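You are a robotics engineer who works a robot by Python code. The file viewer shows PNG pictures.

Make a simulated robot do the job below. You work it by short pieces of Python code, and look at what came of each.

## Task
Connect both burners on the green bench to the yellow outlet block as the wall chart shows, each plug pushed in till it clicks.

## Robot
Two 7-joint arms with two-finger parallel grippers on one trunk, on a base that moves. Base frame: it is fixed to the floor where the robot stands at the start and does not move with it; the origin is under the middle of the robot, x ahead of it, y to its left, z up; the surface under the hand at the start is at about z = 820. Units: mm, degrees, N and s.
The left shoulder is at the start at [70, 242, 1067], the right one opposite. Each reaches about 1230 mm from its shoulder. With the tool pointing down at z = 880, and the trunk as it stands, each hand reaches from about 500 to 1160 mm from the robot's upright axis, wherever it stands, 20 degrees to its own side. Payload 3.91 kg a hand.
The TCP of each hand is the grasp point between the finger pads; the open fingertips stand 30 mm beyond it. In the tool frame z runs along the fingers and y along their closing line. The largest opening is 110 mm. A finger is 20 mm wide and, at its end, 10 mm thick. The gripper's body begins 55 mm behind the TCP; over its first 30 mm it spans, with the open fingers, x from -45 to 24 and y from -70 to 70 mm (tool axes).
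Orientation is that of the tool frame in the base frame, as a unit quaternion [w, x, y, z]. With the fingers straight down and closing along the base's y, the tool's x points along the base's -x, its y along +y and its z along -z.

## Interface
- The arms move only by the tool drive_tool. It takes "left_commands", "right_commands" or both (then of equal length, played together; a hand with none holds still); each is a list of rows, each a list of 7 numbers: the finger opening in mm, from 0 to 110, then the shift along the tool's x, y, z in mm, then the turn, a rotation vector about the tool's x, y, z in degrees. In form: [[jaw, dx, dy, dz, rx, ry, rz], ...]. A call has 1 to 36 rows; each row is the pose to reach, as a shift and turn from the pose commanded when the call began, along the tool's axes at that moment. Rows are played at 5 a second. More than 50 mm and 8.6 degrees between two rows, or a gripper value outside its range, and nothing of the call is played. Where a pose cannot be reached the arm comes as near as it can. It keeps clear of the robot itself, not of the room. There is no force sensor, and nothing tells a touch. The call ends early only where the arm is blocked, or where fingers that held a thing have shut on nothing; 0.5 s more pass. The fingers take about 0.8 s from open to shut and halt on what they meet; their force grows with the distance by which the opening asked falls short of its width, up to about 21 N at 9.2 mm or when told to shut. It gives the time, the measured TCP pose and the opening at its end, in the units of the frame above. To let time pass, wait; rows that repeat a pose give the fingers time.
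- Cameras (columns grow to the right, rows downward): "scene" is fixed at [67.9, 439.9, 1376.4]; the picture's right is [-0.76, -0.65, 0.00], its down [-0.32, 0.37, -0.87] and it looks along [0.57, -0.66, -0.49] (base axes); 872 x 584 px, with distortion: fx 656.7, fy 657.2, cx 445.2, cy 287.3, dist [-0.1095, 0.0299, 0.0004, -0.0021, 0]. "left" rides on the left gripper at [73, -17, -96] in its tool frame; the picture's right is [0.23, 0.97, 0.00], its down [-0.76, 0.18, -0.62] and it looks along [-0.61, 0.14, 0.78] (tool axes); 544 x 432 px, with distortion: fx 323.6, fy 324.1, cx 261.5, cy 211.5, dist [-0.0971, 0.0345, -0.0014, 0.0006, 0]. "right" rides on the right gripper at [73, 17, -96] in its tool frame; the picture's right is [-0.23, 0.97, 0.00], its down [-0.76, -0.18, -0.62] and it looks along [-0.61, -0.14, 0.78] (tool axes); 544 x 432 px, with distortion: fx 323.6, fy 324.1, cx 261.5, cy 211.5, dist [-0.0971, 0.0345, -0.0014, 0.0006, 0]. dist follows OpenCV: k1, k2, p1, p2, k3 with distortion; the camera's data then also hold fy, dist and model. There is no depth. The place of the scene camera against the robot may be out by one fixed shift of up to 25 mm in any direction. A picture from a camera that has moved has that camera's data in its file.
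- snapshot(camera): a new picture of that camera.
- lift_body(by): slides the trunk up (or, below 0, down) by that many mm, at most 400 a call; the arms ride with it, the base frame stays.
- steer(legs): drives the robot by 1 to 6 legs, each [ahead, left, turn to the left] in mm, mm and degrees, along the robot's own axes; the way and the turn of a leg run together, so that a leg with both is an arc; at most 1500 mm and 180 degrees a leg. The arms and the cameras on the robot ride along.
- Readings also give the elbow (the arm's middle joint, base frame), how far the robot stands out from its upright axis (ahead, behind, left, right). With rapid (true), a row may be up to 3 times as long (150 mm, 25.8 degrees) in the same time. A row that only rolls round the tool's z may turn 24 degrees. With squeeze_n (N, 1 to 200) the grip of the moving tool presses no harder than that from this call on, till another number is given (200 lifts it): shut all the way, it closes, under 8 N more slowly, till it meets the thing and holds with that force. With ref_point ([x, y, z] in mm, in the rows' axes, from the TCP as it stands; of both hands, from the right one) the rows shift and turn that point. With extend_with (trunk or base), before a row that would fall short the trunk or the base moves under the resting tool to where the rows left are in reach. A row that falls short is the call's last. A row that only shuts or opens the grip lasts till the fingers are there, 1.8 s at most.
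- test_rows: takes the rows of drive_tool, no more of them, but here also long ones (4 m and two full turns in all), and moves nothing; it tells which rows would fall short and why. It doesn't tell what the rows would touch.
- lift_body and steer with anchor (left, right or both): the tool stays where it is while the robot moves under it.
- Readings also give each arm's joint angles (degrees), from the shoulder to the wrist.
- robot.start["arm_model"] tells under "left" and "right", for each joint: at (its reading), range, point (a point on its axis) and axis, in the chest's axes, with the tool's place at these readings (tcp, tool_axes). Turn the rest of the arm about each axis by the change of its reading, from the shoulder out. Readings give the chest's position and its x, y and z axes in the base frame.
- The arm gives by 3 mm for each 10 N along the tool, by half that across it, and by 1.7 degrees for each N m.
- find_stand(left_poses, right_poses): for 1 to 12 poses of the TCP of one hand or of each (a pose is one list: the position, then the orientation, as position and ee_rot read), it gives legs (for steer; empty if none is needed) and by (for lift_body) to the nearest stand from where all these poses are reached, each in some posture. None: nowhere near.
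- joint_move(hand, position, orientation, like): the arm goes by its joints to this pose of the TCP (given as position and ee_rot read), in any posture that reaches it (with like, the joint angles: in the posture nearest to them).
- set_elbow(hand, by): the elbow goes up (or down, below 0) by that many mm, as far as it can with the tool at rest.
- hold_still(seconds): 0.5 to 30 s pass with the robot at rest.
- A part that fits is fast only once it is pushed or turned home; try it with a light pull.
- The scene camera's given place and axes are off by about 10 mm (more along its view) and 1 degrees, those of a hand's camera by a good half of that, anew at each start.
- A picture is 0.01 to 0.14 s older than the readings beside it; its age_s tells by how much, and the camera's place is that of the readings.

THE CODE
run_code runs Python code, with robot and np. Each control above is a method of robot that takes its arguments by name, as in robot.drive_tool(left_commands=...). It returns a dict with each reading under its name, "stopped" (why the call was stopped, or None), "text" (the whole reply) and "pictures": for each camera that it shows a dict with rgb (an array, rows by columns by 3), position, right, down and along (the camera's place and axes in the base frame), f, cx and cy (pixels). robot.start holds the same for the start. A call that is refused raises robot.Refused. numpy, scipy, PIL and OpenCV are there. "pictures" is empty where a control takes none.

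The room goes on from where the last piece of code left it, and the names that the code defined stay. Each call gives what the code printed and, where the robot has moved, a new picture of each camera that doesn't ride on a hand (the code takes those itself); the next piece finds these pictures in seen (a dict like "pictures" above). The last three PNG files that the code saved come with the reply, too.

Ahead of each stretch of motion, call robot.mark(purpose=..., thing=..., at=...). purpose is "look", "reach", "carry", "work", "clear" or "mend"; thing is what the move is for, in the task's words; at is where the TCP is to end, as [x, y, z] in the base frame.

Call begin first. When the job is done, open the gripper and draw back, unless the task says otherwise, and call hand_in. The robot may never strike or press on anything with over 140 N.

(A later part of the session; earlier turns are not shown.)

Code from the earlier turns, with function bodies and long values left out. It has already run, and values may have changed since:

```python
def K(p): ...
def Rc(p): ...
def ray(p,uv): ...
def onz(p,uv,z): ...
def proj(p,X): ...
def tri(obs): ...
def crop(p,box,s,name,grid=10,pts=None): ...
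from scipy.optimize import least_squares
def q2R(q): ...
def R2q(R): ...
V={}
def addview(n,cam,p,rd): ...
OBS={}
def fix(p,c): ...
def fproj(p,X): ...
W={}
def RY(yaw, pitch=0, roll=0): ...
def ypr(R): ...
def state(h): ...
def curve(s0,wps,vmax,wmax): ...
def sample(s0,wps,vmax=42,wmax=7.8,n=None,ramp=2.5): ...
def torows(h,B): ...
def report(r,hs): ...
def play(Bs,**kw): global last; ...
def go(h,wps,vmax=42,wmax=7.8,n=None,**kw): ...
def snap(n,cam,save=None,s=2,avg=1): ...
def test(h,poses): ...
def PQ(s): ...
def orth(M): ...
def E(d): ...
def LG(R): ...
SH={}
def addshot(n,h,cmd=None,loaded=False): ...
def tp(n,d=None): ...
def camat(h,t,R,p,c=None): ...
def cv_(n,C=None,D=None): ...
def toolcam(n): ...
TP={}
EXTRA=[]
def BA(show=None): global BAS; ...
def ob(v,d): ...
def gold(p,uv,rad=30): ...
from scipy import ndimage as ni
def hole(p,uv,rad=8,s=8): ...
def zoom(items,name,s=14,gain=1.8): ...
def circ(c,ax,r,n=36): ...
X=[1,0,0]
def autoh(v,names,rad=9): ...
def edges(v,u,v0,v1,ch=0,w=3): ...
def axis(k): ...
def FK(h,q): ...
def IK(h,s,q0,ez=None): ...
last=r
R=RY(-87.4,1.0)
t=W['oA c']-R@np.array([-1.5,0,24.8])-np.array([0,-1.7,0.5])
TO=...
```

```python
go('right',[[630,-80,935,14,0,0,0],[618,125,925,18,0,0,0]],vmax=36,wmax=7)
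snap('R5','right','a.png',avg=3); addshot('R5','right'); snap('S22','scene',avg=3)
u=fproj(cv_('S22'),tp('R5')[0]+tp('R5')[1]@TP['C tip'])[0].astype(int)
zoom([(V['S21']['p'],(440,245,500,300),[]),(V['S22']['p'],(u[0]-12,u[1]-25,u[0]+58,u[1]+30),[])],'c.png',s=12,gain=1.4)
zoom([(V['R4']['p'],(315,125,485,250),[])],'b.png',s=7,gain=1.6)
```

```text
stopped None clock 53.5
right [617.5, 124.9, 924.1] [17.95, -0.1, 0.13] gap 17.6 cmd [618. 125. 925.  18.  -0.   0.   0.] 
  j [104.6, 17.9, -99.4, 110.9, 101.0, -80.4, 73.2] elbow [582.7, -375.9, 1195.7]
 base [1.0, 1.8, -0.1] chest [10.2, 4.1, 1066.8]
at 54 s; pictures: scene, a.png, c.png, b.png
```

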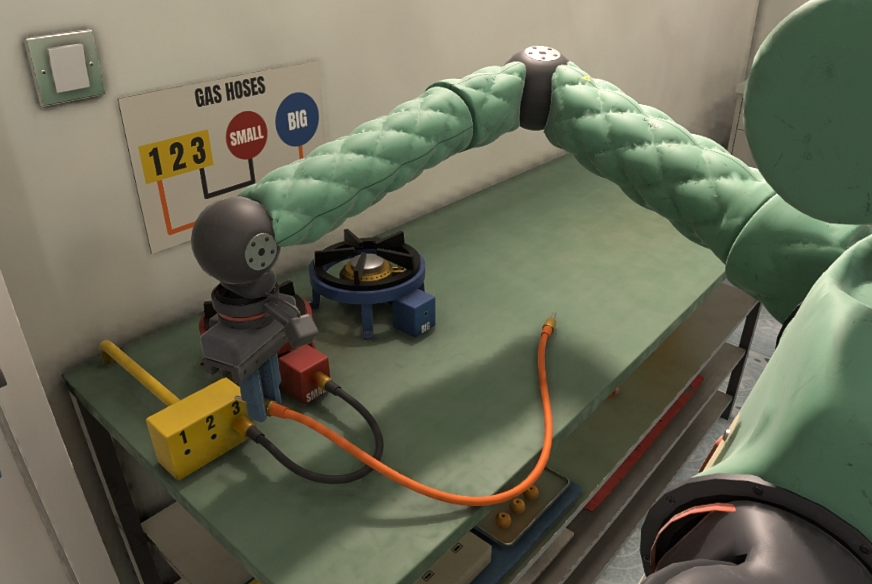

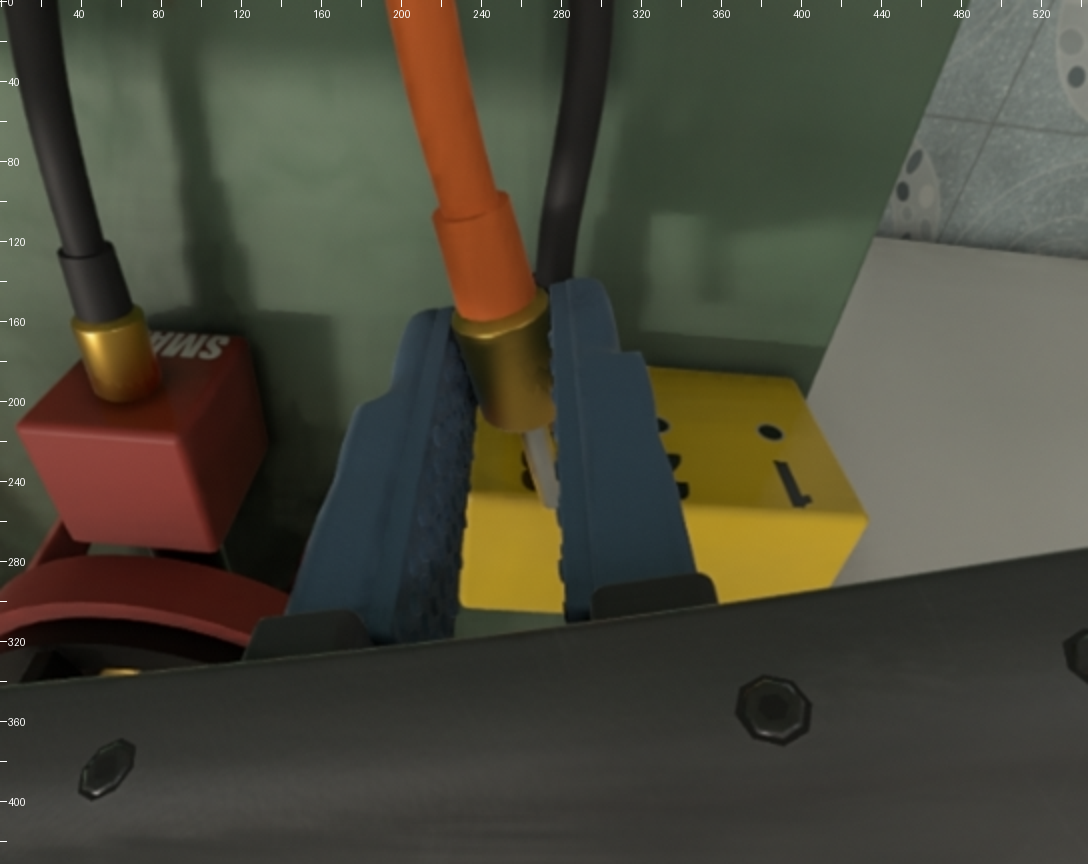

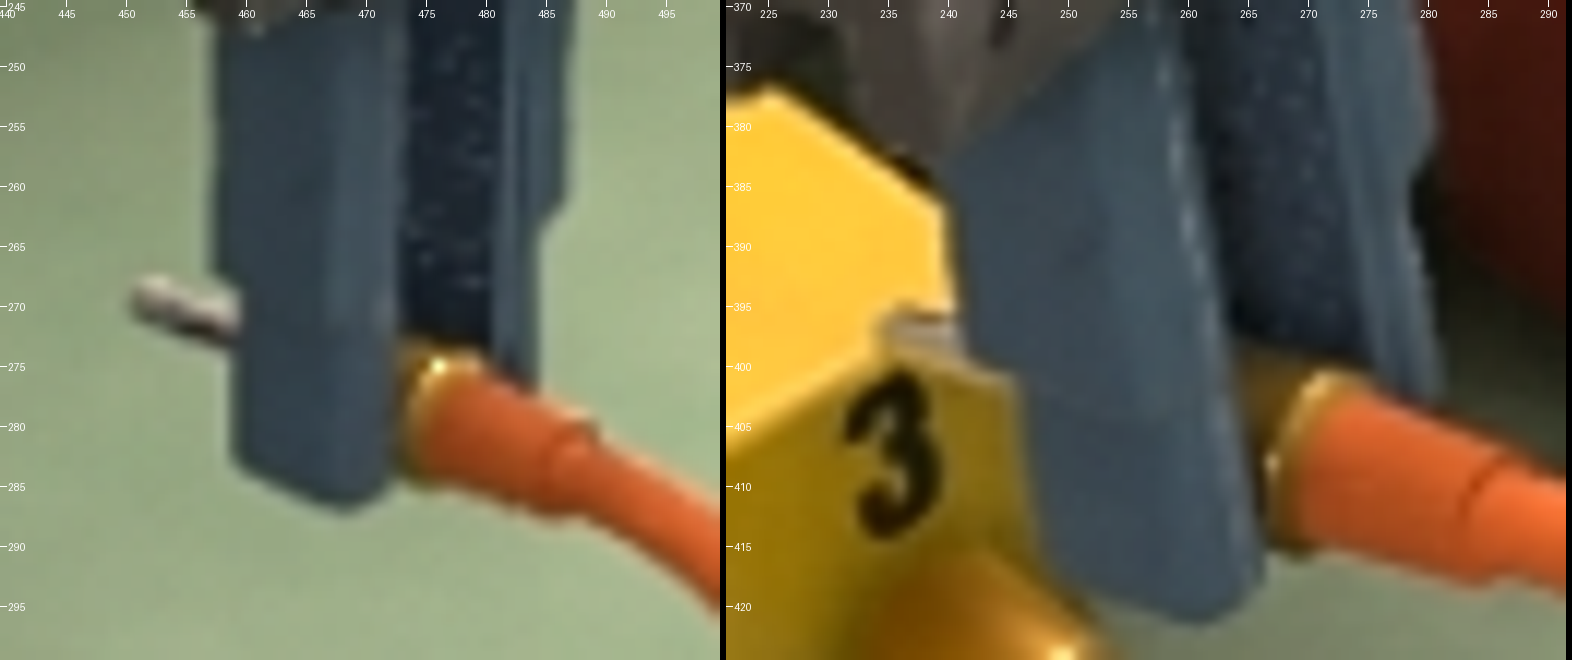

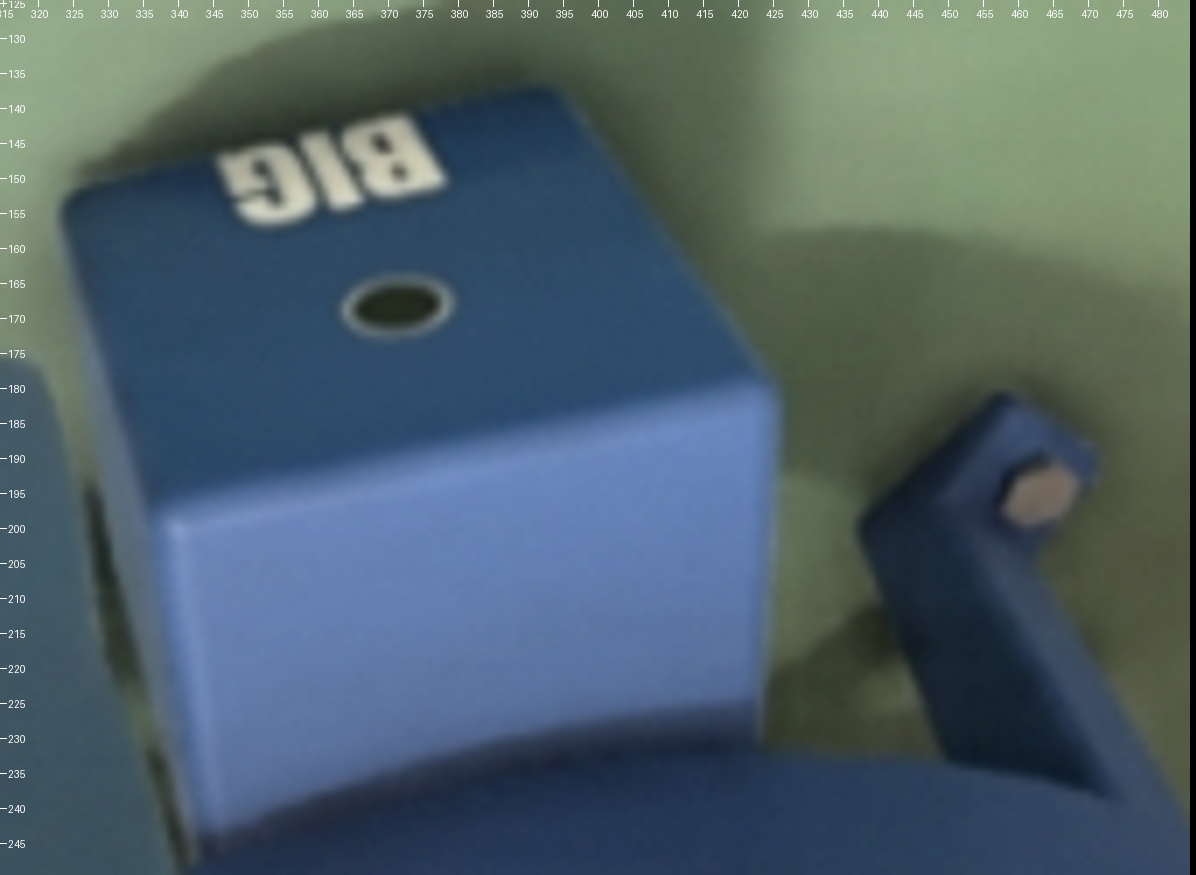

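```python
ob('R4',{'blue hole':hole(V['R4']['p'],(371,168.3),10),'blue screw':(463,195),'blue top FL':(424.5,179.5),'blue bot FL':(394.5,137)})
ob('R5',{'s1':hole(V['R5']['p'],(384.7,215.7),10),'y top FL':(433.5,258.5),'y bot FL':(397.5,189),'red top FL':(88,217.5),'red top FR':(9,213)})
TO+=[('S21','R4','C tip',(451,269),.5),('S22','R5','C tip',(234.6,397),.6)]
def link(tipname,wname,shot,sg=.6):
    def g(X):
        t,R=tp(shot); return (t+R@X[tipname]-X[wname])/sg
    return g
BA(['oA','s1','hole','C tip','blue']);axis('oA')
t,R=tp('R3');print('tip on table in tool',R.T@(W['oA tip']-t),R.T@(W['oA c']-t))
for n in SH:
    if n[0]=='R': print(n,tp(n)[0]-SH[n]['cmd'][0],SH[n]['d'])
zoom([(V['R3']['p'],(205,90,305,270),[]),(V['R5']['p'],(205,90,305,270),[fproj(toolcam('R5'),circ(TP['C tip'],X,2))])],'b.png',s=6)
```

```text
hole [371.27, 168.28] [ 5.9 11.8]
hole [384.75, 215.75] [ 6.6 12.5]
scene [-3.17, -14.11, -7.14, -0.01, 0.06, -0.32] +- [2.2 2.8 1.4 0.2 0.1 0.1]
left [-2.66, 0.72, 3.99, 0.05, 0.4, -0.11] +- [0.4 0.4 0.4 0.1 0.1 0.1]
right [2.77, -1.27, 14.87, 0.5, -0.23, -0.27] +- [0.7 0.7 0.5 0.3 0.3 0.2]
off {'left': array([-2.1,  1.1,  0.9]), 'right': array([-0. , -1.1, -0.2])}
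s1 [667.8 207.3 853.2] +- [0.4 0.5 0.6] {'L0': 0.3, 'L1': 0.2, 'L12': 0.2, 'L16': 0.0, 'L17': 0.0, 'L2': 0.1, 'L4': 0.1, 'R5': 0.2, 'S0': 0.3}
red hole [667.   11.7 853.4] +- [0.7 0.4 0.8] {'L0': 0.5, 'L4': 0.3, 'L5': 0.1, 'S0': 0.1}
blue top FL [ 668.3 -185.3  872.1] +- [0.9 0.7 1.2] {'L0': 0.6, 'R4': 0.1, 'S0': 0.7}
blue bot FL [ 667.9 -184.8  820.3] +- [1.  0.8 1.5] {'L0': 0.3, 'R4': 0.3, 'S0': 0.7}
blue screw [ 724.8 -136.7  826.3] +- [1.2 0.9 1.4] {'L0': 0.4, 'R4': 0.1, 'S0': 0.5}
blue hole [ 666.6 -209.1  852.9] +- [0.8 0.6 1. ] {'R4': 0.0, 'S0': 0.0}
oA tip [ 579.1 -534.9  828.4] +- [0.6 0.9 1.2] {'R1': 0.1, 'R2': 0.2, 'S18': 0.6}
oA c [ 577.2 -493.9  827.7] +- [0.5 0.7 0.9] {'R1': 0.2, 'R2': 0.1, 'S18': 0.1}
C tip [-44.9  -0.9  26.8] +- [1.  0.4 1.1] [('R3', 0.0), ('S21', 0.3), ('S22', 0.4)]
oA len 41.13237889492778 yaw -87.32186245201119 pitch 1.0011207126598214
tip on table in tool [-41.8  -0.   24.7] [-0.7  0.1 24.5]
R0 [ 0.  -1.3 -0.1] [ 0.1  0.3 -0.2 -0.  -0.  -0. ]
R1 [ 0.1 -1.1 -0.3] [-0.5  0.4 -0.3 -0.  -0.  -0. ]
R2 [-0.3 -1.2 -0.3] [ 0.   0.9 -0.2  0.1  0.  -0. ]
R3 [-0.3 -1.3  0.1] [ 0.6 -0.7  0.1  0.  -0.  -0. ]
R4 [ 0.4 -1.3 -0.2] [-0.3  0.1  0.5 -0.  -0.  -0. ]
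R5 [-0.3 -0.6 -0.8] [-0.8  0.1  0.3 -0.   0.   0. ]
at 54 s; pictures: b.png
```

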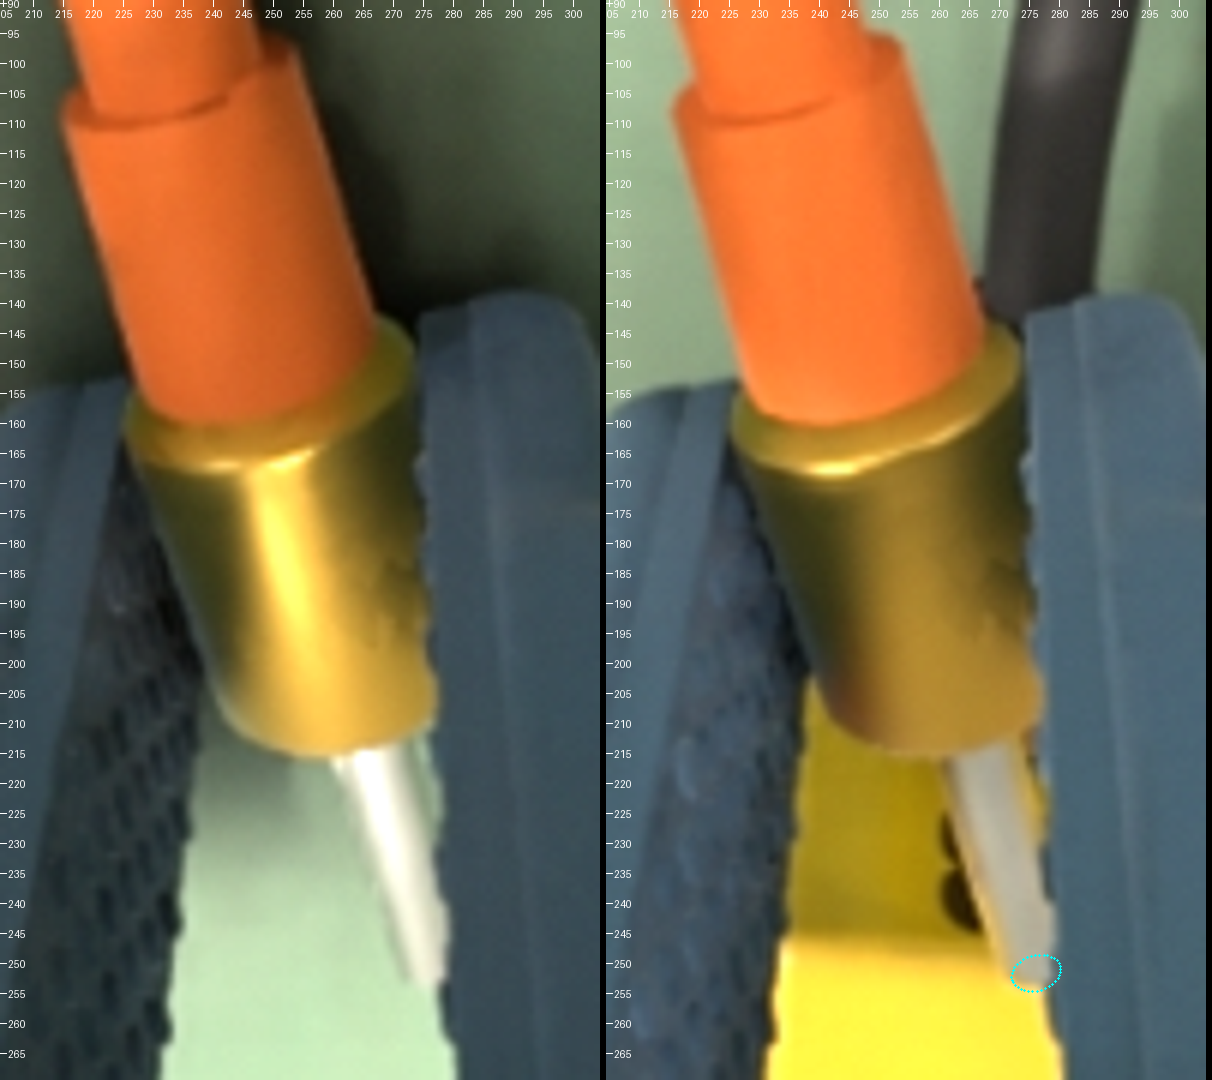

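```python
go('right',[[612,185,905,7,0,0,0],[611,208.2,878.6,0,0,0,0]],vmax=26,wmax=6)
snap('R6','right','a.png',avg=3); addshot('R6','right'); snap('S23','scene',avg=3); snap('L18','left',avg=4); addshot('L18','left')
zoom([(V['L18']['p'],(0,20,70,130),[]),(V['S23']['p'],(170,410,260,520),[])],'c.png',s=9,gain=1.6)
zoom([(V['R6']['p'],(150,190,330,330),[])],'b.png',s=8,gain=1.6)
```

```text
stopped None clock 55.5
right [611.3, 209.1, 878.2] [0.11, -0.11, 0.23] gap 17.7 cmd [611.  208.2 878.6  -0.   -0.    0.    0. ] 
  j [102.2, 8.6, -101.5, 104.7, 99.0, -77.2, 93.9] elbow [599.2, -285.9, 1175.1]
 base [1.0, 1.8, -0.1] chest [10.2, 4.2, 1066.5]
at 55 s; pictures: scene, a.png, c.png, b.png
```

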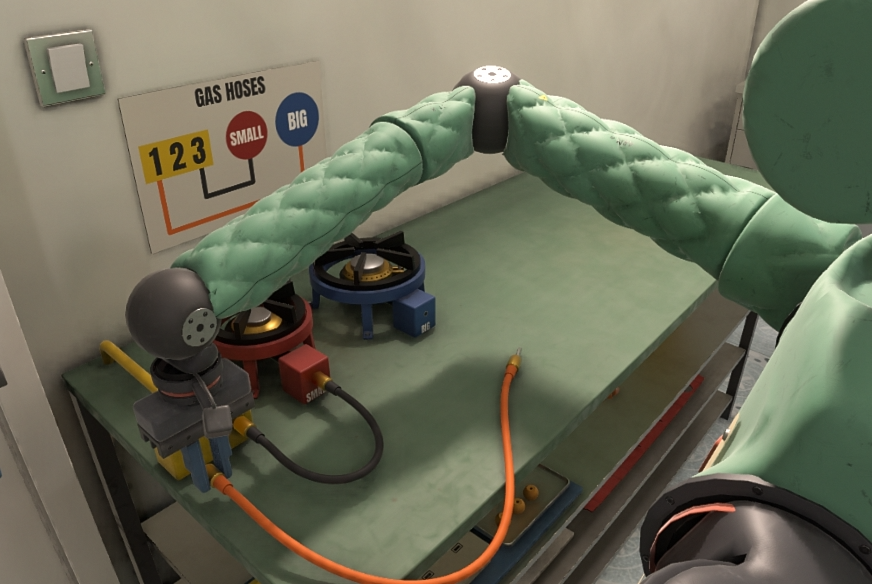

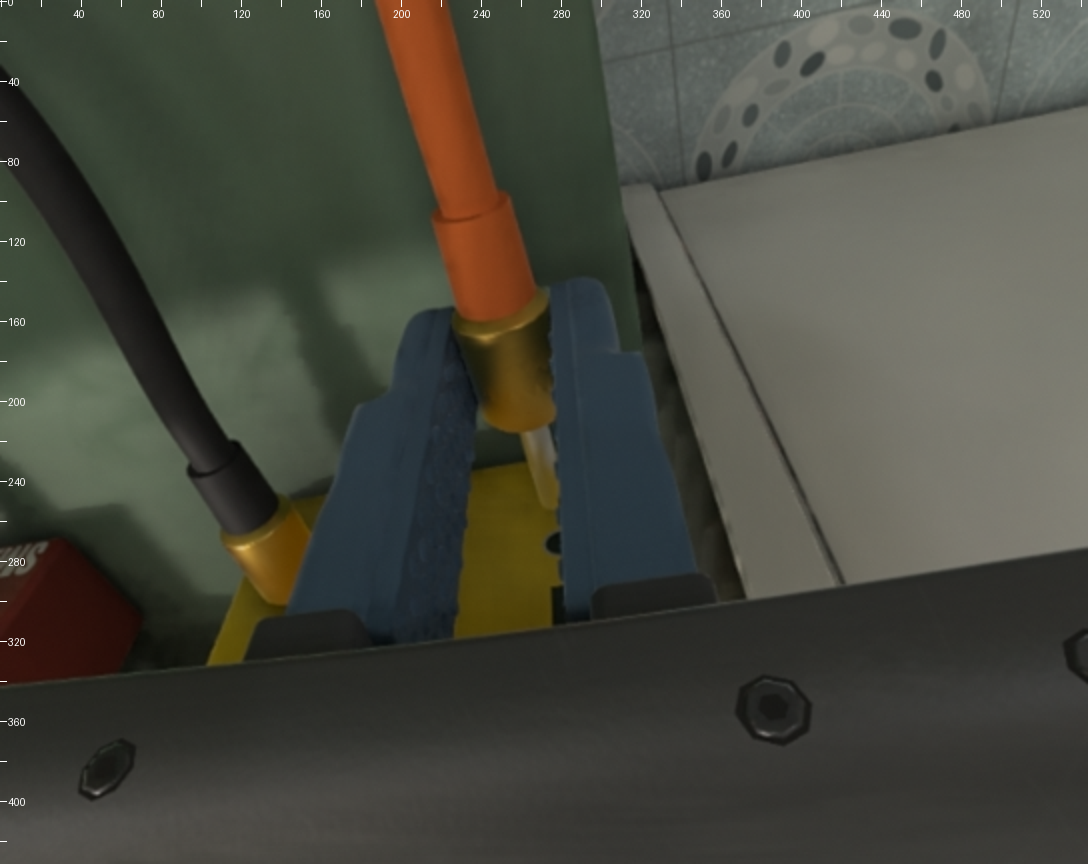

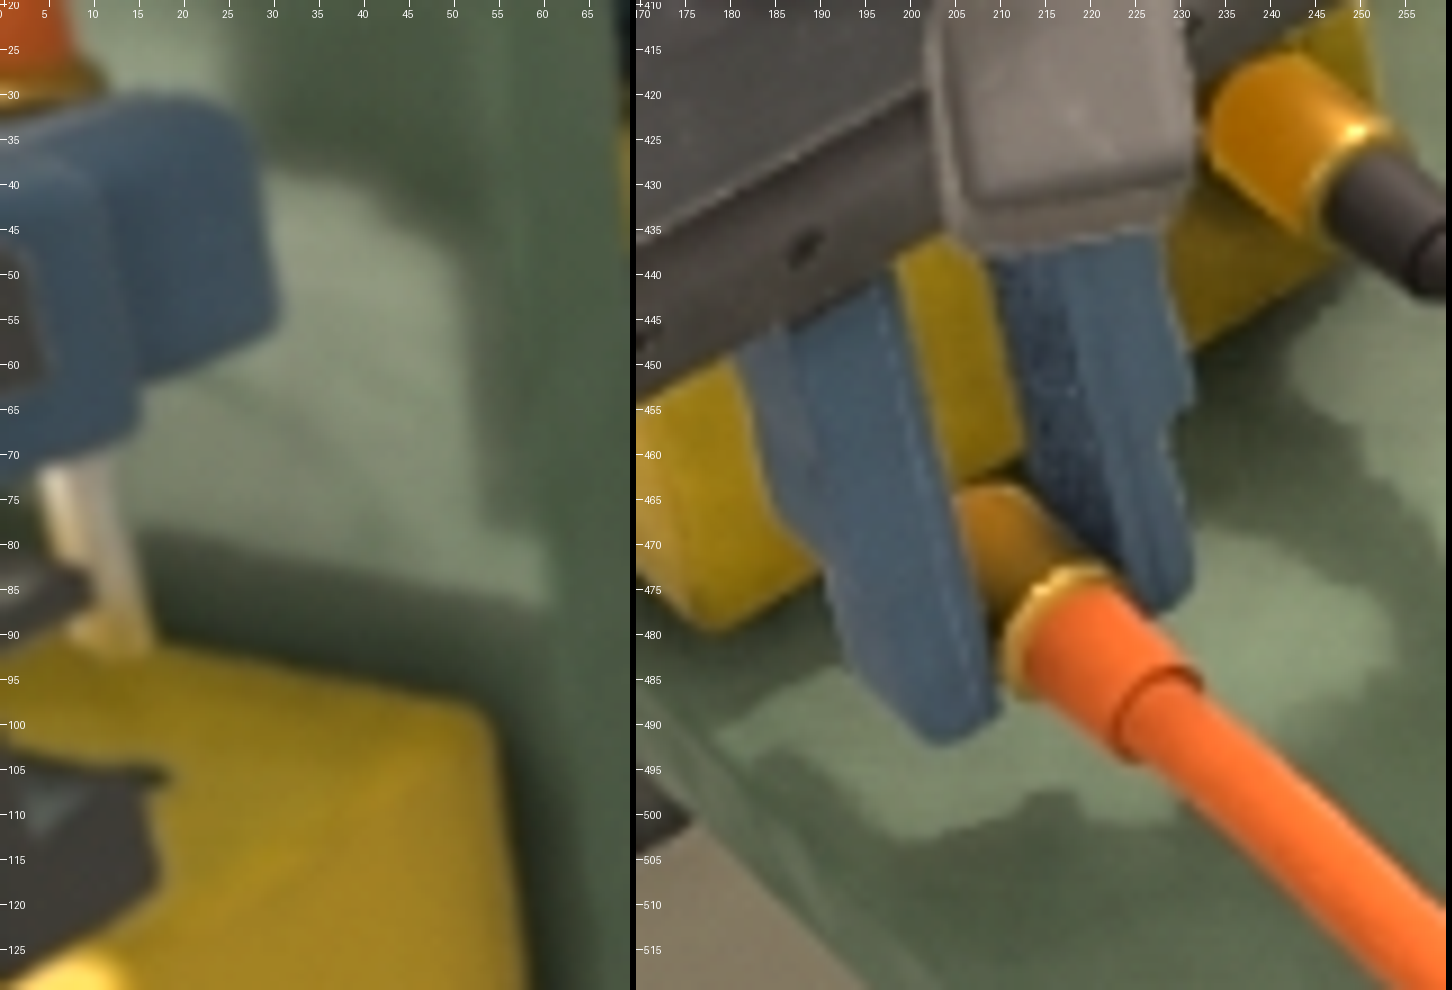

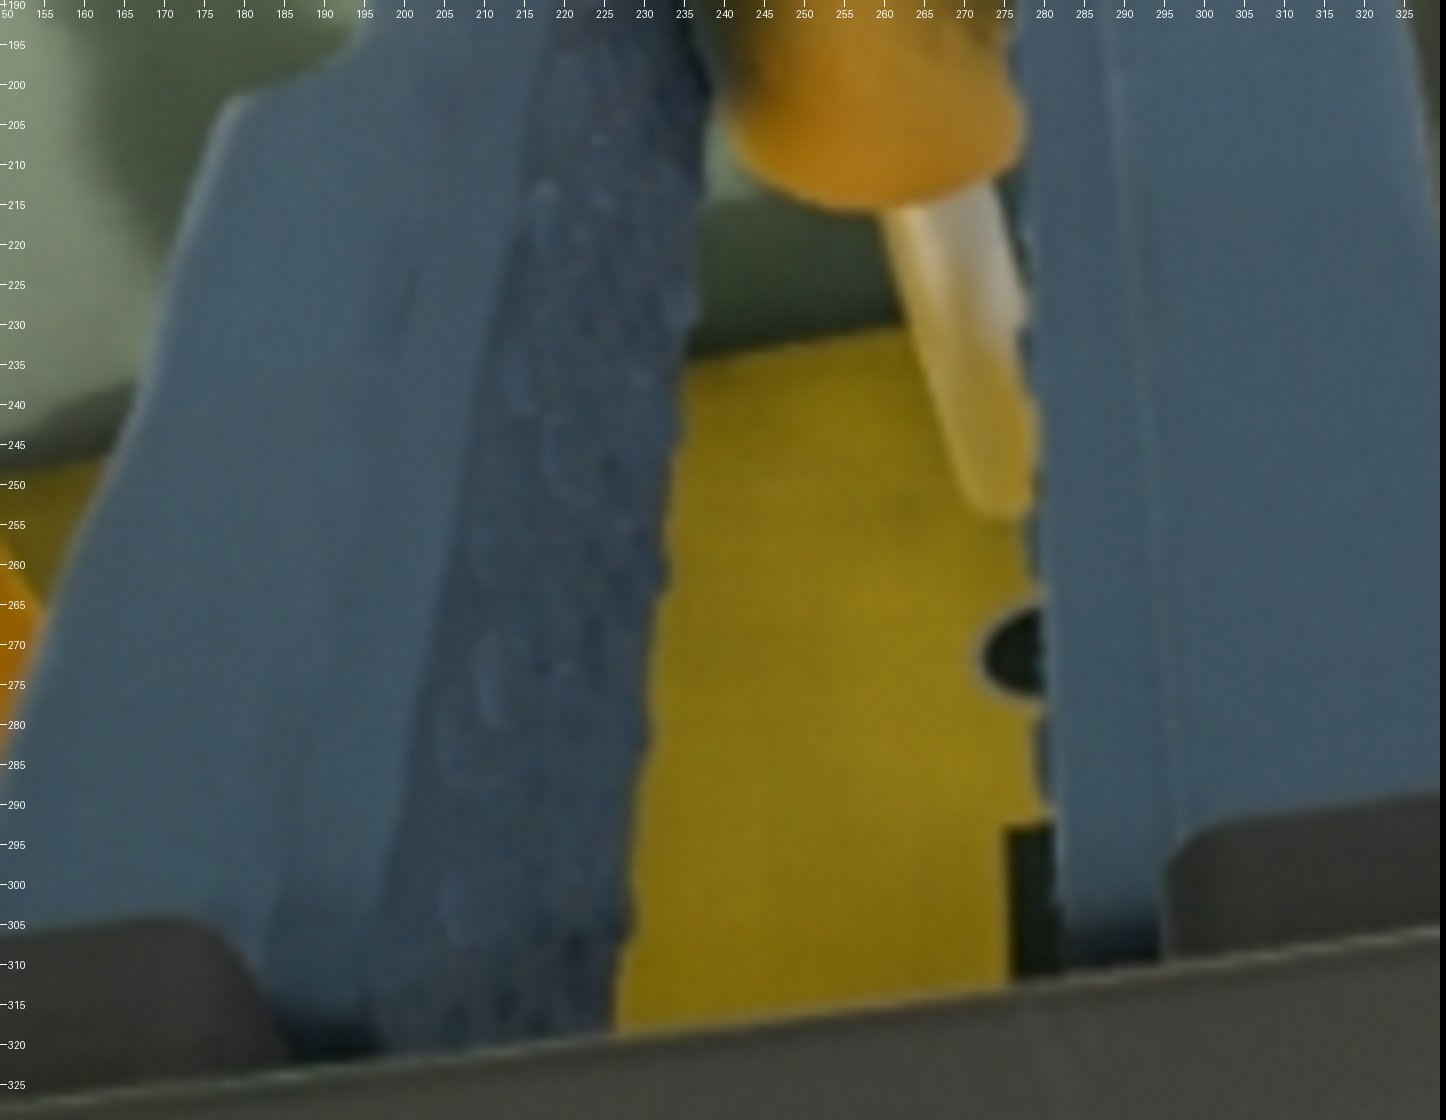

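```python
def shift(pa,pb,box,ch=0):
    a=pa['rgb'].astype(float);b=pb['rgb'].astype(float)
    f=lambda im: ni.gaussian_filter((im[...,0]-im[...,2])/(im.sum(2)+10),.7)
    a=f(a);b=f(b); yy,xx=np.mgrid[box[1]:box[3],box[0]:box[2]]
    def res(x): return (ni.map_coordinates(b,[yy+x[1],xx+x[0]],order=1)*x[2]+x[3]-a[yy,xx]).ravel()
    return least_squares(res,[.1,.1,1,0]).x[:2]
sh=shift(V['L17']['p'],V['L18']['p'],(25,85,68,150));print(sh.tolist())
ob('L18',{'s1':tuple(np.array(OBS['s1']['L17'])+sh)})
ob('R6',{'s1':(279.4,270.8)})
TO=[o for o in TO if not(o[0]=='R3' and o[2]=='C tip')]
TO+=[('R6','R6','C tip',(275.5,251.3),.5),('L18','R6','C tip',(12.3,91.5),.6)]
EXTRA.append(link('C tip','oA tip','R3',.7))
BA(['oA','s1','C tip']);axis('oA')
t,R=tp('R3');print('tip on table in tool',R.T@(W['oA tip']-t),R.T@(W['oA c']-t))
t,R=tp('R6');print(t,ypr(R),'hole in tool',R.T@(W['s1']-t))
zoom([(V['R6']['p'],(255,235,295,285),[fproj(cv_('R6'),circ(W['s1'],X,r)) for r in(3.6,4.5)]+[fproj(toolcam('R6'),circ(TP['C tip']+[d,0,0],X,r)) for d,r in[(0,2),(8,3)]]),(V['L18']['p'],(0,65,40,115),[fproj(cv_('L18'),circ(W['s1'],X,3.6))]+[fproj(cv_('L18'),circ(t+R@(TP['C tip']+[d,0,0]),X,r)) for d,r in[(0,2),(14,3)]])],'a.png',gain=1.8,s=16)
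```

```text
[-0.721392632333393, -0.6101022175319714]
scene [-3.46, -14.02, -6.79, -0.0, 0.09, -0.3] +- [2.1 2.8 1.3 0.2 0.1 0.1]
left [-2.63, 0.73, 3.96, 0.06, 0.38, -0.13] +- [0.4 0.4 0.4 0.1 0.1 0.1]
right [3.23, -1.54, 14.88, 0.4, -0.37, -0.36] +- [0.7 0.7 0.5 0.3 0.3 0.2]
off {'left': array([-2.1,  1.2,  0.9]), 'right': array([ 0. , -0.9, -0.3])}
s1 [667.6 207.  853.4] +- [0.4 0.4 0.5] {'L0': 0.3, 'L1': 0.2, 'L12': 0.2, 'L16': 0.0, 'L17': 0.0, 'L18': 0.1, 'L2': 0.1, 'L4': 0.1, 'R5': 0.1, 'R6': 0.2, 'S0': 0.3}
oA tip [ 578.8 -535.7  827.7] +- [0.5 0.7 0.8] {'R1': 0.3, 'R2': 0.2, 'S18': 0.6}
oA c [ 577.  -494.1  827.7] +- [0.5 0.6 0.8] {'R1': 0.2, 'R2': 0.1, 'S18': 0.1}
C tip [-43.1  -0.7  25.3] +- [0.7 0.3 0.7] [('S21', 0.2), ('S22', 1.0), ('R6', 0.3), ('L18', 0.2)]
oA len 41.588368856042464 yaw -87.52712076425163 pitch 0.11164352823084844
tip on table in tool [-42.5  -0.2  25.5] [-0.9  0.  24.7]
[611.3 208.2 878.1] [ 0.1 -0.   0.2] hole in tool [-56.2  -1.4  24.6]
at 55 s; pictures: a.png
```

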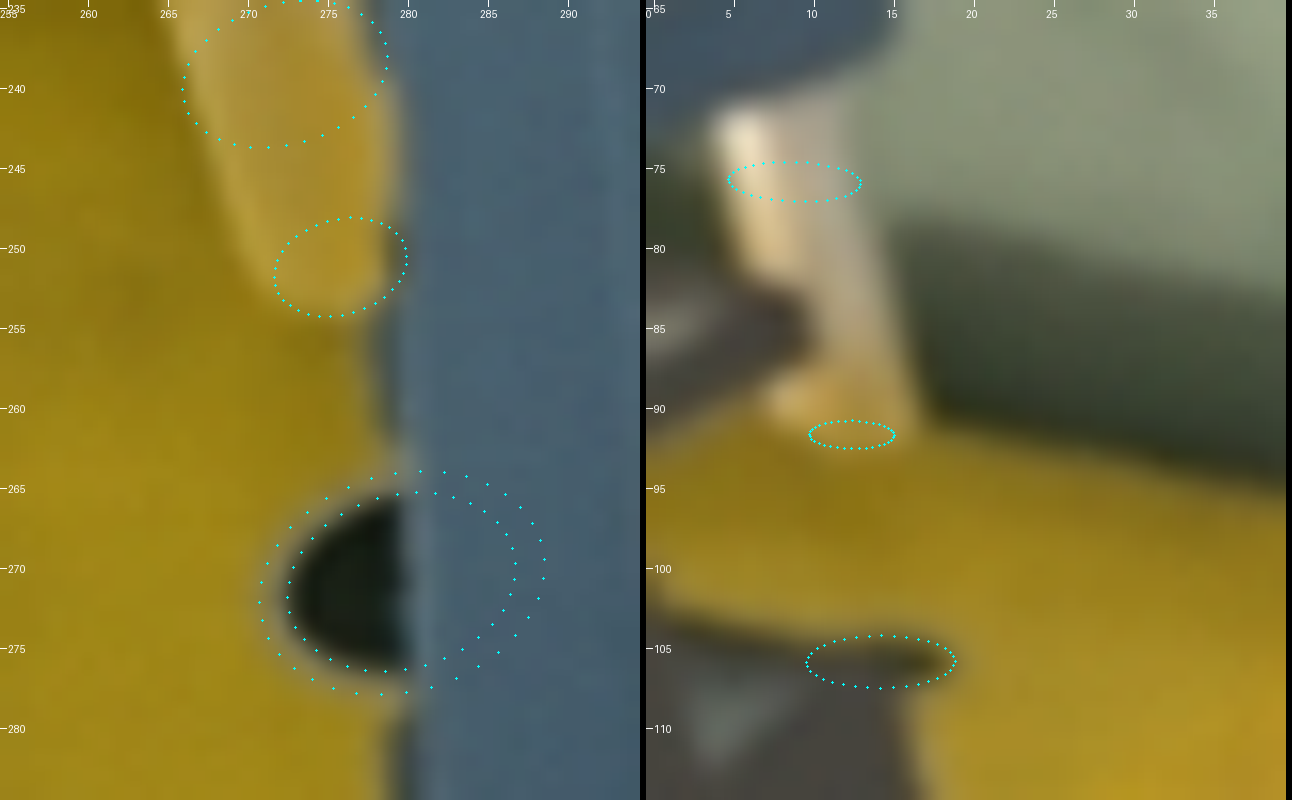

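```python
robot.mark(purpose='work',thing='plug of the orange hose into outlet 1',at=[654,207.6,879])
go('right',[[619,207.5,879.1,0,0,0,0],[628.2,207.5,879.1,0,0,0,0]],vmax=6)
snap('R7','right',avg=3)
zoom([(V['R6']['p'],(205,90,305,290),[]),(V['R7']['p'],(205,90,305,290),[])],'b.png',s=6)
```

```text
stopped None clock 56.8
right [627.6, 206.9, 878.3] [0.23, -0.11, 0.23] gap 17.7 cmd [628.2 207.5 879.1   0.   -0.    0.    0. ] 
  j [101.9, 8.9, -101.4, 103.1, 99.0, -77.6, 91.9] elbow [600.4, -289.1, 1172.1]
 base [1.0, 1.8, -0.1] chest [10.1, 4.3, 1066.5]
at 57 s; pictures: scene, b.png
```

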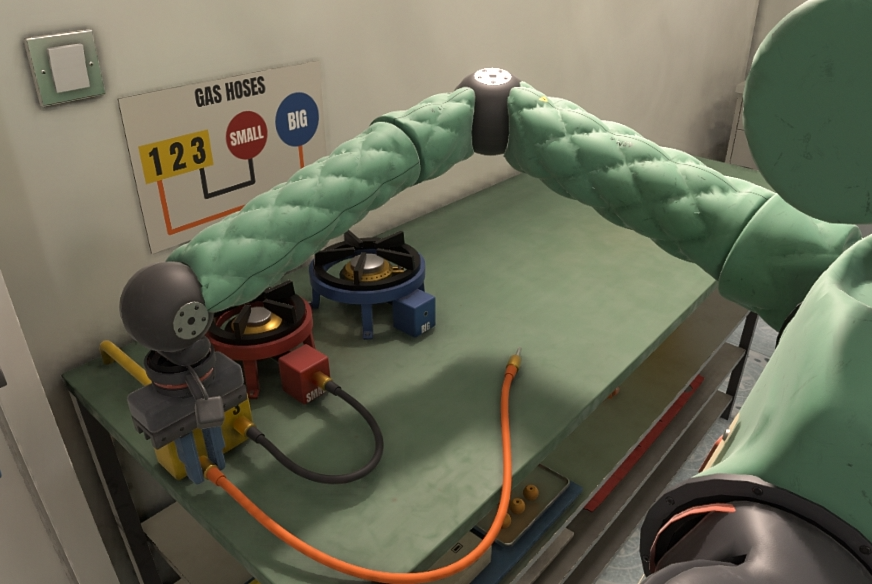

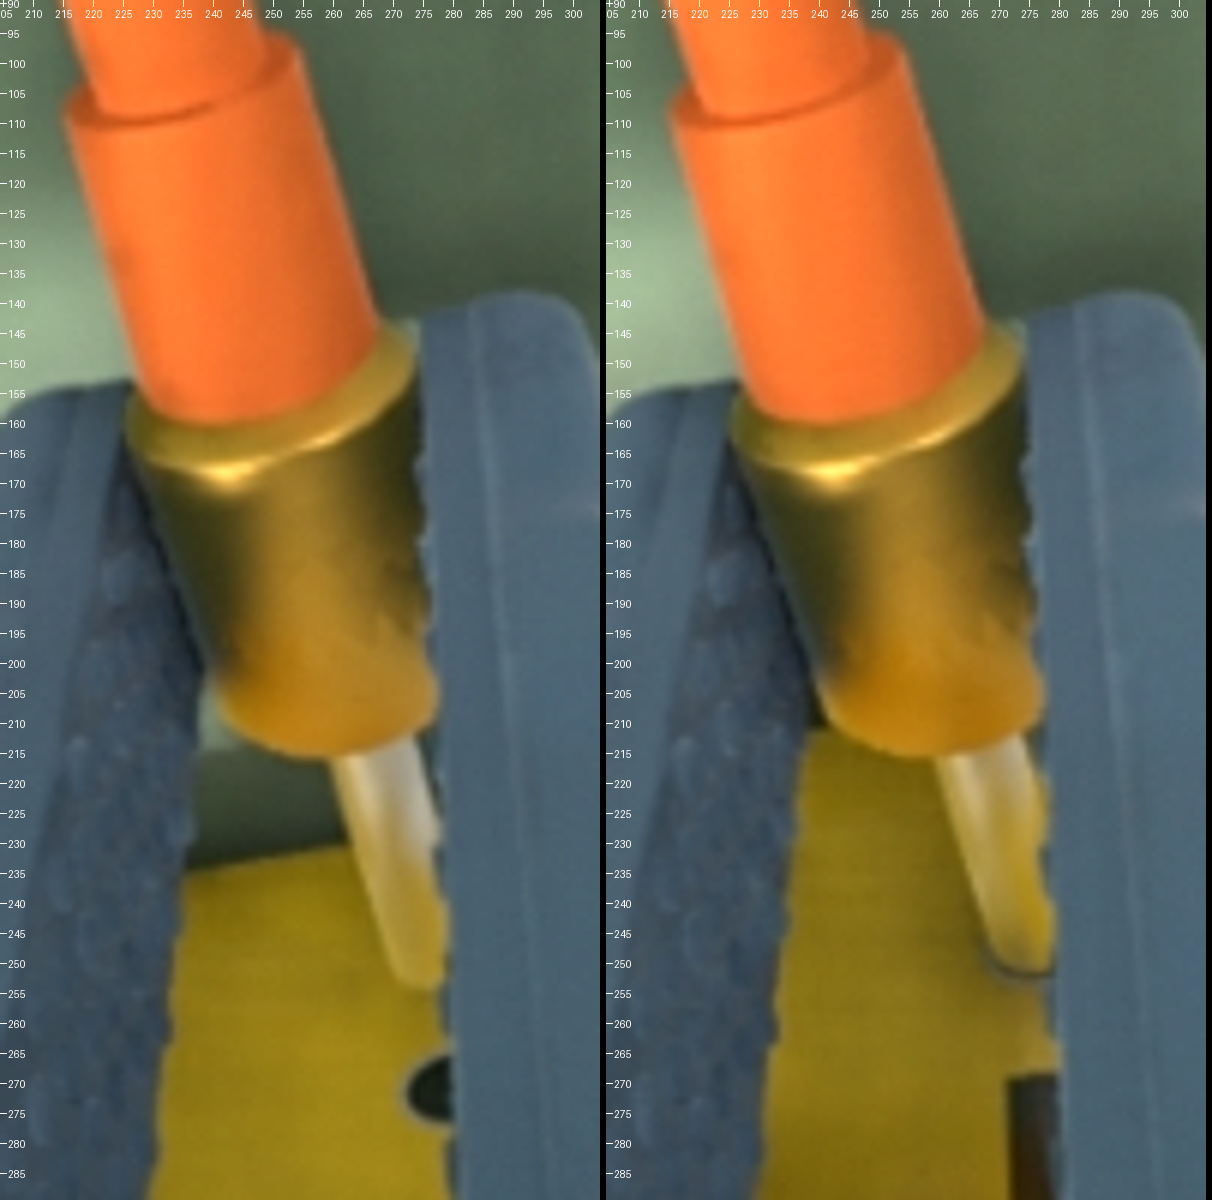

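```python
go('right',[[658,207.5,879.1,0,0,0,0]],vmax=6)
snap('R8','right',avg=2)
x8=last['right_position'][0]
if x8>651 and not last['stopped']:
    robot.mark(purpose='work',thing='light pull on the plug in outlet 1',at=[650,207.5,879])
    go('right',[[649.7,207.5,879.1,0,0,0,0]],vmax=6)
snap('R9','right',avg=2)
zoom([(V['R8']['p'],(205,90,305,290),[]),(V['R9']['p'],(205,90,305,290),[])],'b.png',s=6)
```

```text
stopped None clock 58.5
right [653.9, 207.3, 877.3] [-0.12, -0.46, -0.12] gap 17.7 cmd [658.  207.5 879.1   0.   -0.    0.    0. ] 
  j [101.8, 8.4, -101.9, 99.5, 100.2, -78.3, 88.9] elbow [599.1, -282.7, 1171.1]
 base [1.0, 1.8, -0.1] chest [7.2, 5.3, 1066.0]
stopped None clock 59.4
right [653.5, 207.2, 876.8] [-0.23, 0.34, -0.11] gap 17.7 cmd [649.7 207.5 879.1   0.   -0.    0.    0. ] 
  j [102.1, 8.5, -101.9, 100.2, 99.3, -78.0, 89.7] elbow [598.2, -287.2, 1171.3]
 base [1.2, 1.8, -0.1] chest [10.9, 5.3, 1064.9]
at 59 s; pictures: scene, b.png
```

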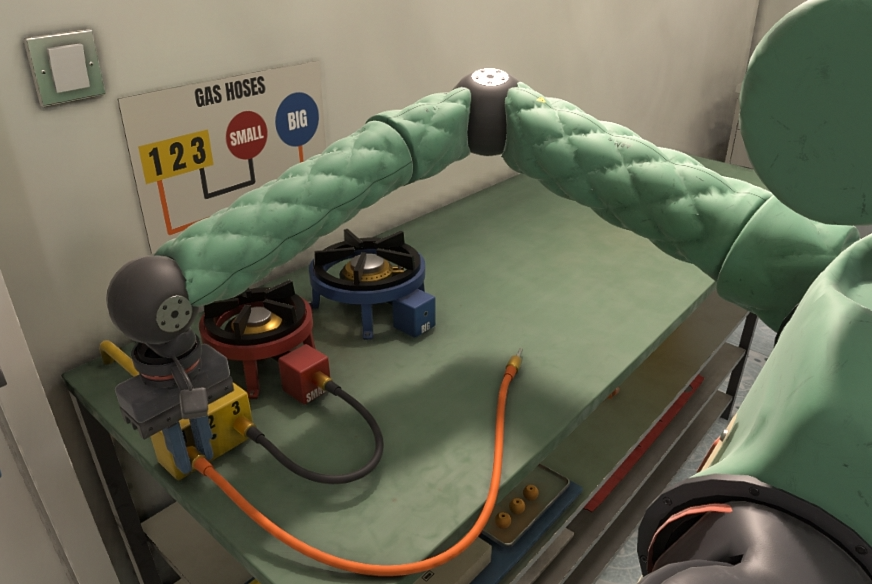

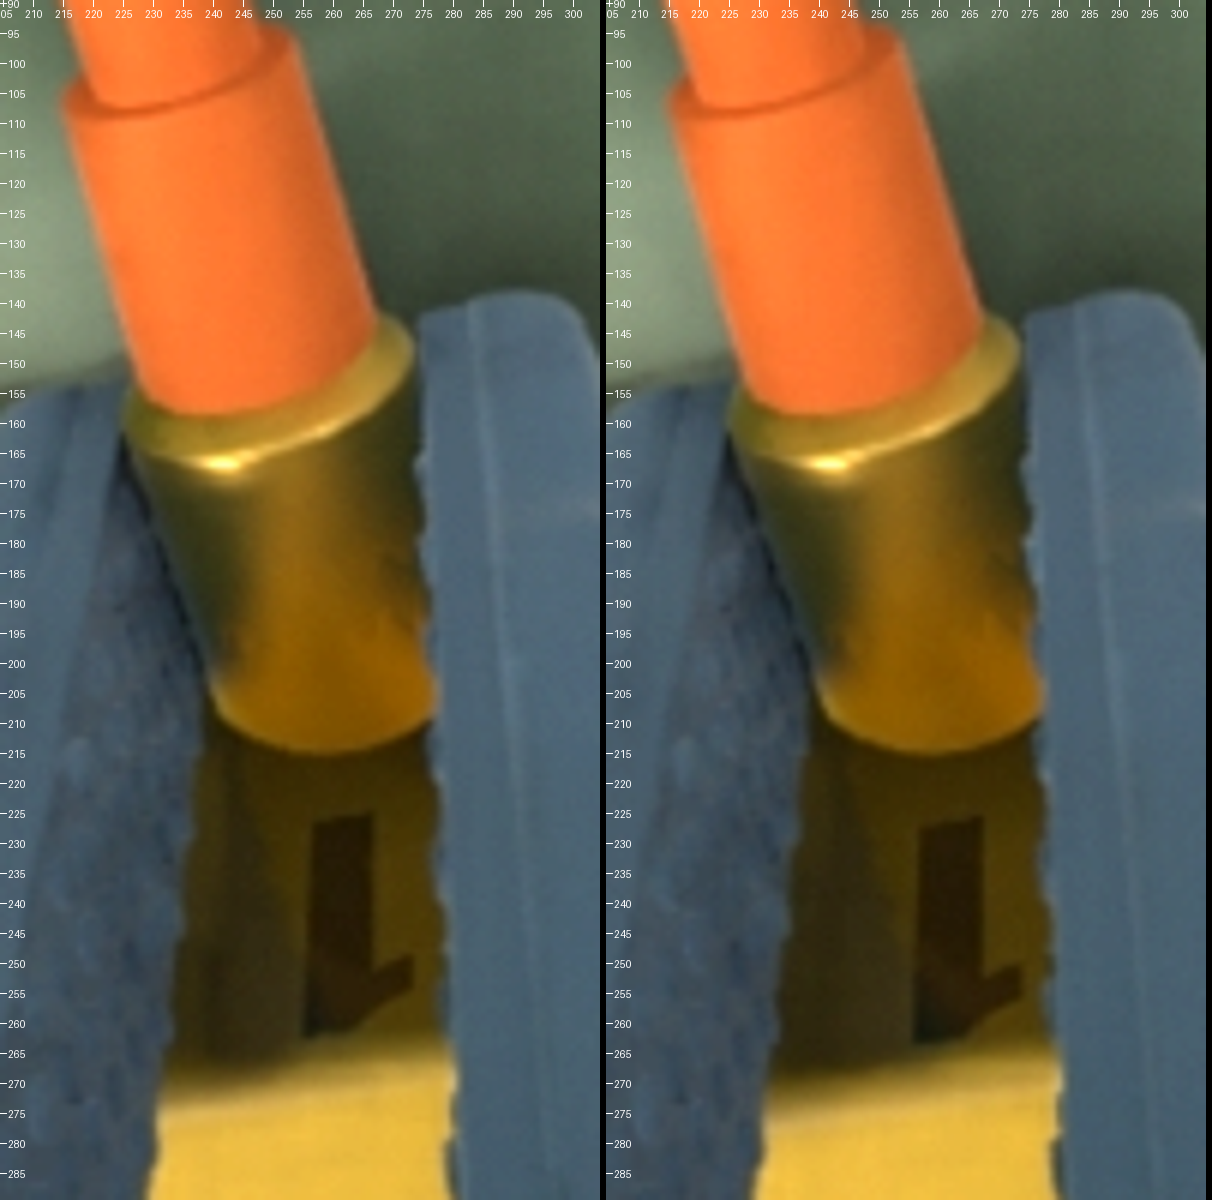

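```python
robot.mark(purpose='clear',thing='plug in outlet 1',at=[650,207.5,879])
r=play({'right':[np.r_[state('right')[:6],38]]})
snap('R10','right','a.png',avg=3); addshot('R10','right'); snap('S24','scene',avg=4)
zoom([(V['S24']['p'],(490,335,545,395),[])],'c.png',s=16,gain=1.4)
```

```text
stopped None clock 60.5
right [650.1, 208.0, 878.9] [-0.11, -0.11, 0.23] gap 37.8 cmd [649.7 207.5 879.1   0.   -0.    0.   38. ] 
  j [101.9, 8.7, -101.7, 100.4, 99.6, -77.9, 89.7] elbow [600.6, -288.0, 1170.4]
 base [0.9, 1.8, -0.1] chest [7.9, 5.6, 1066.5]
at 60 s; pictures: scene, a.png, c.png
```

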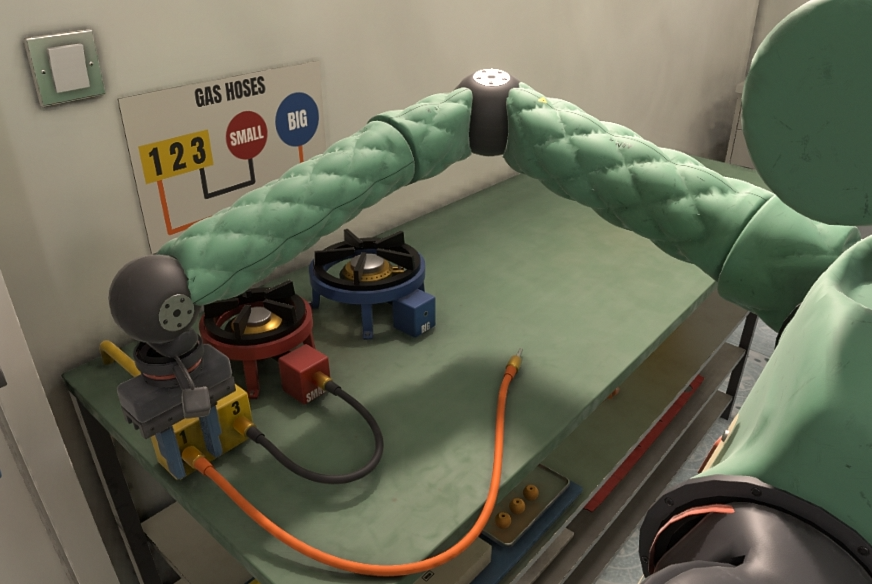

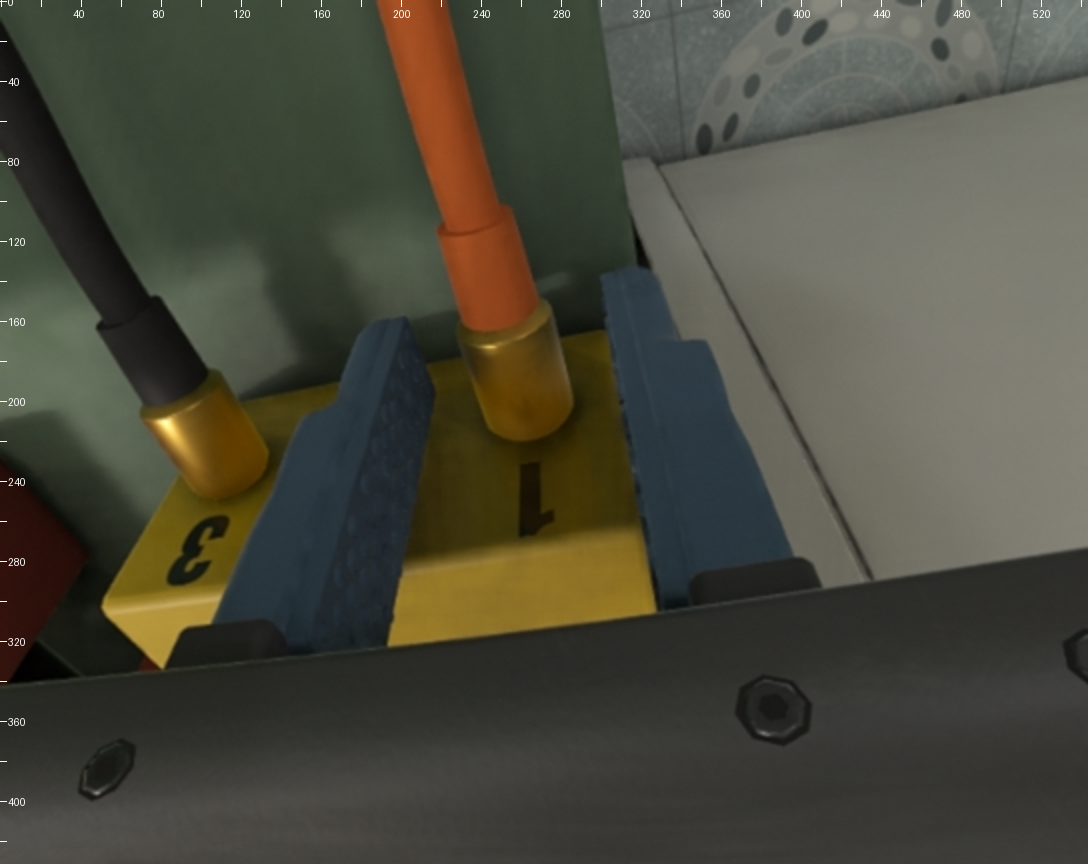

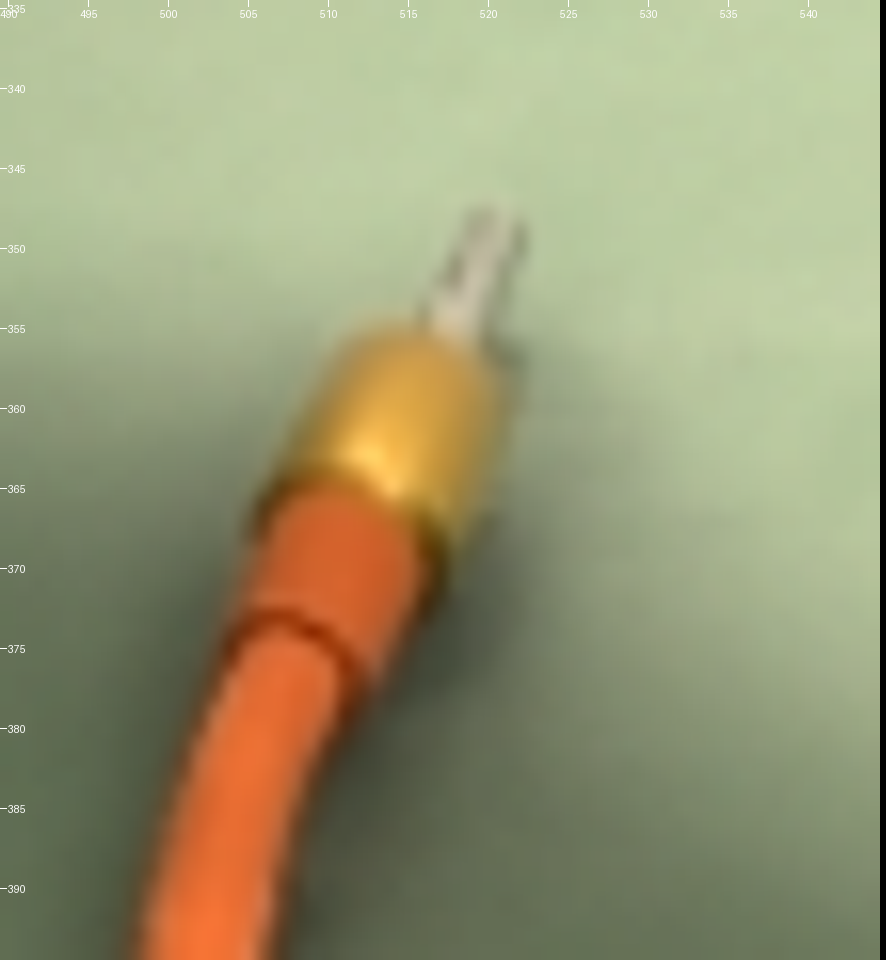

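```python
c=onz(cv_('S24'),(513.4,364.3),827.7)
for z in(826,828,830,833):
    tpt=onz(cv_('S24'),(520.5,348.3),z); d=tpt-c; print(c,tpt,np.linalg.norm(d),np.degrees(np.arctan2(d[1],d[0])))
cs=[fproj(cv_('R10'),circ(W[n]+[-d,0,0],X,r)) for n in('s1','s3') for d,r in[(1,9),(25,7.5),(43,7.5)]]
zoom([(V['R10']['p'],(35,90,305,265),cs)],'a.png',s=5,gain=1.5)
```

```text
[ 501.4 -218.2  827.7] [ 518.6 -261.1  826. ] 46.205736143634034 -68.14219140072635
[ 501.4 -218.2  827.7] [ 517.  -258.6  828. ] 43.28592220249559 -68.86153007921573
[ 501.4 -218.2  827.7] [ 515.5 -256.1  830. ] 40.46852306680965 -69.68362857712052
[ 501.4 -218.2  827.7] [ 513.1 -252.4  833. ] 36.48615114375139 -71.1623541877154
at 60 s; pictures: a.png
```

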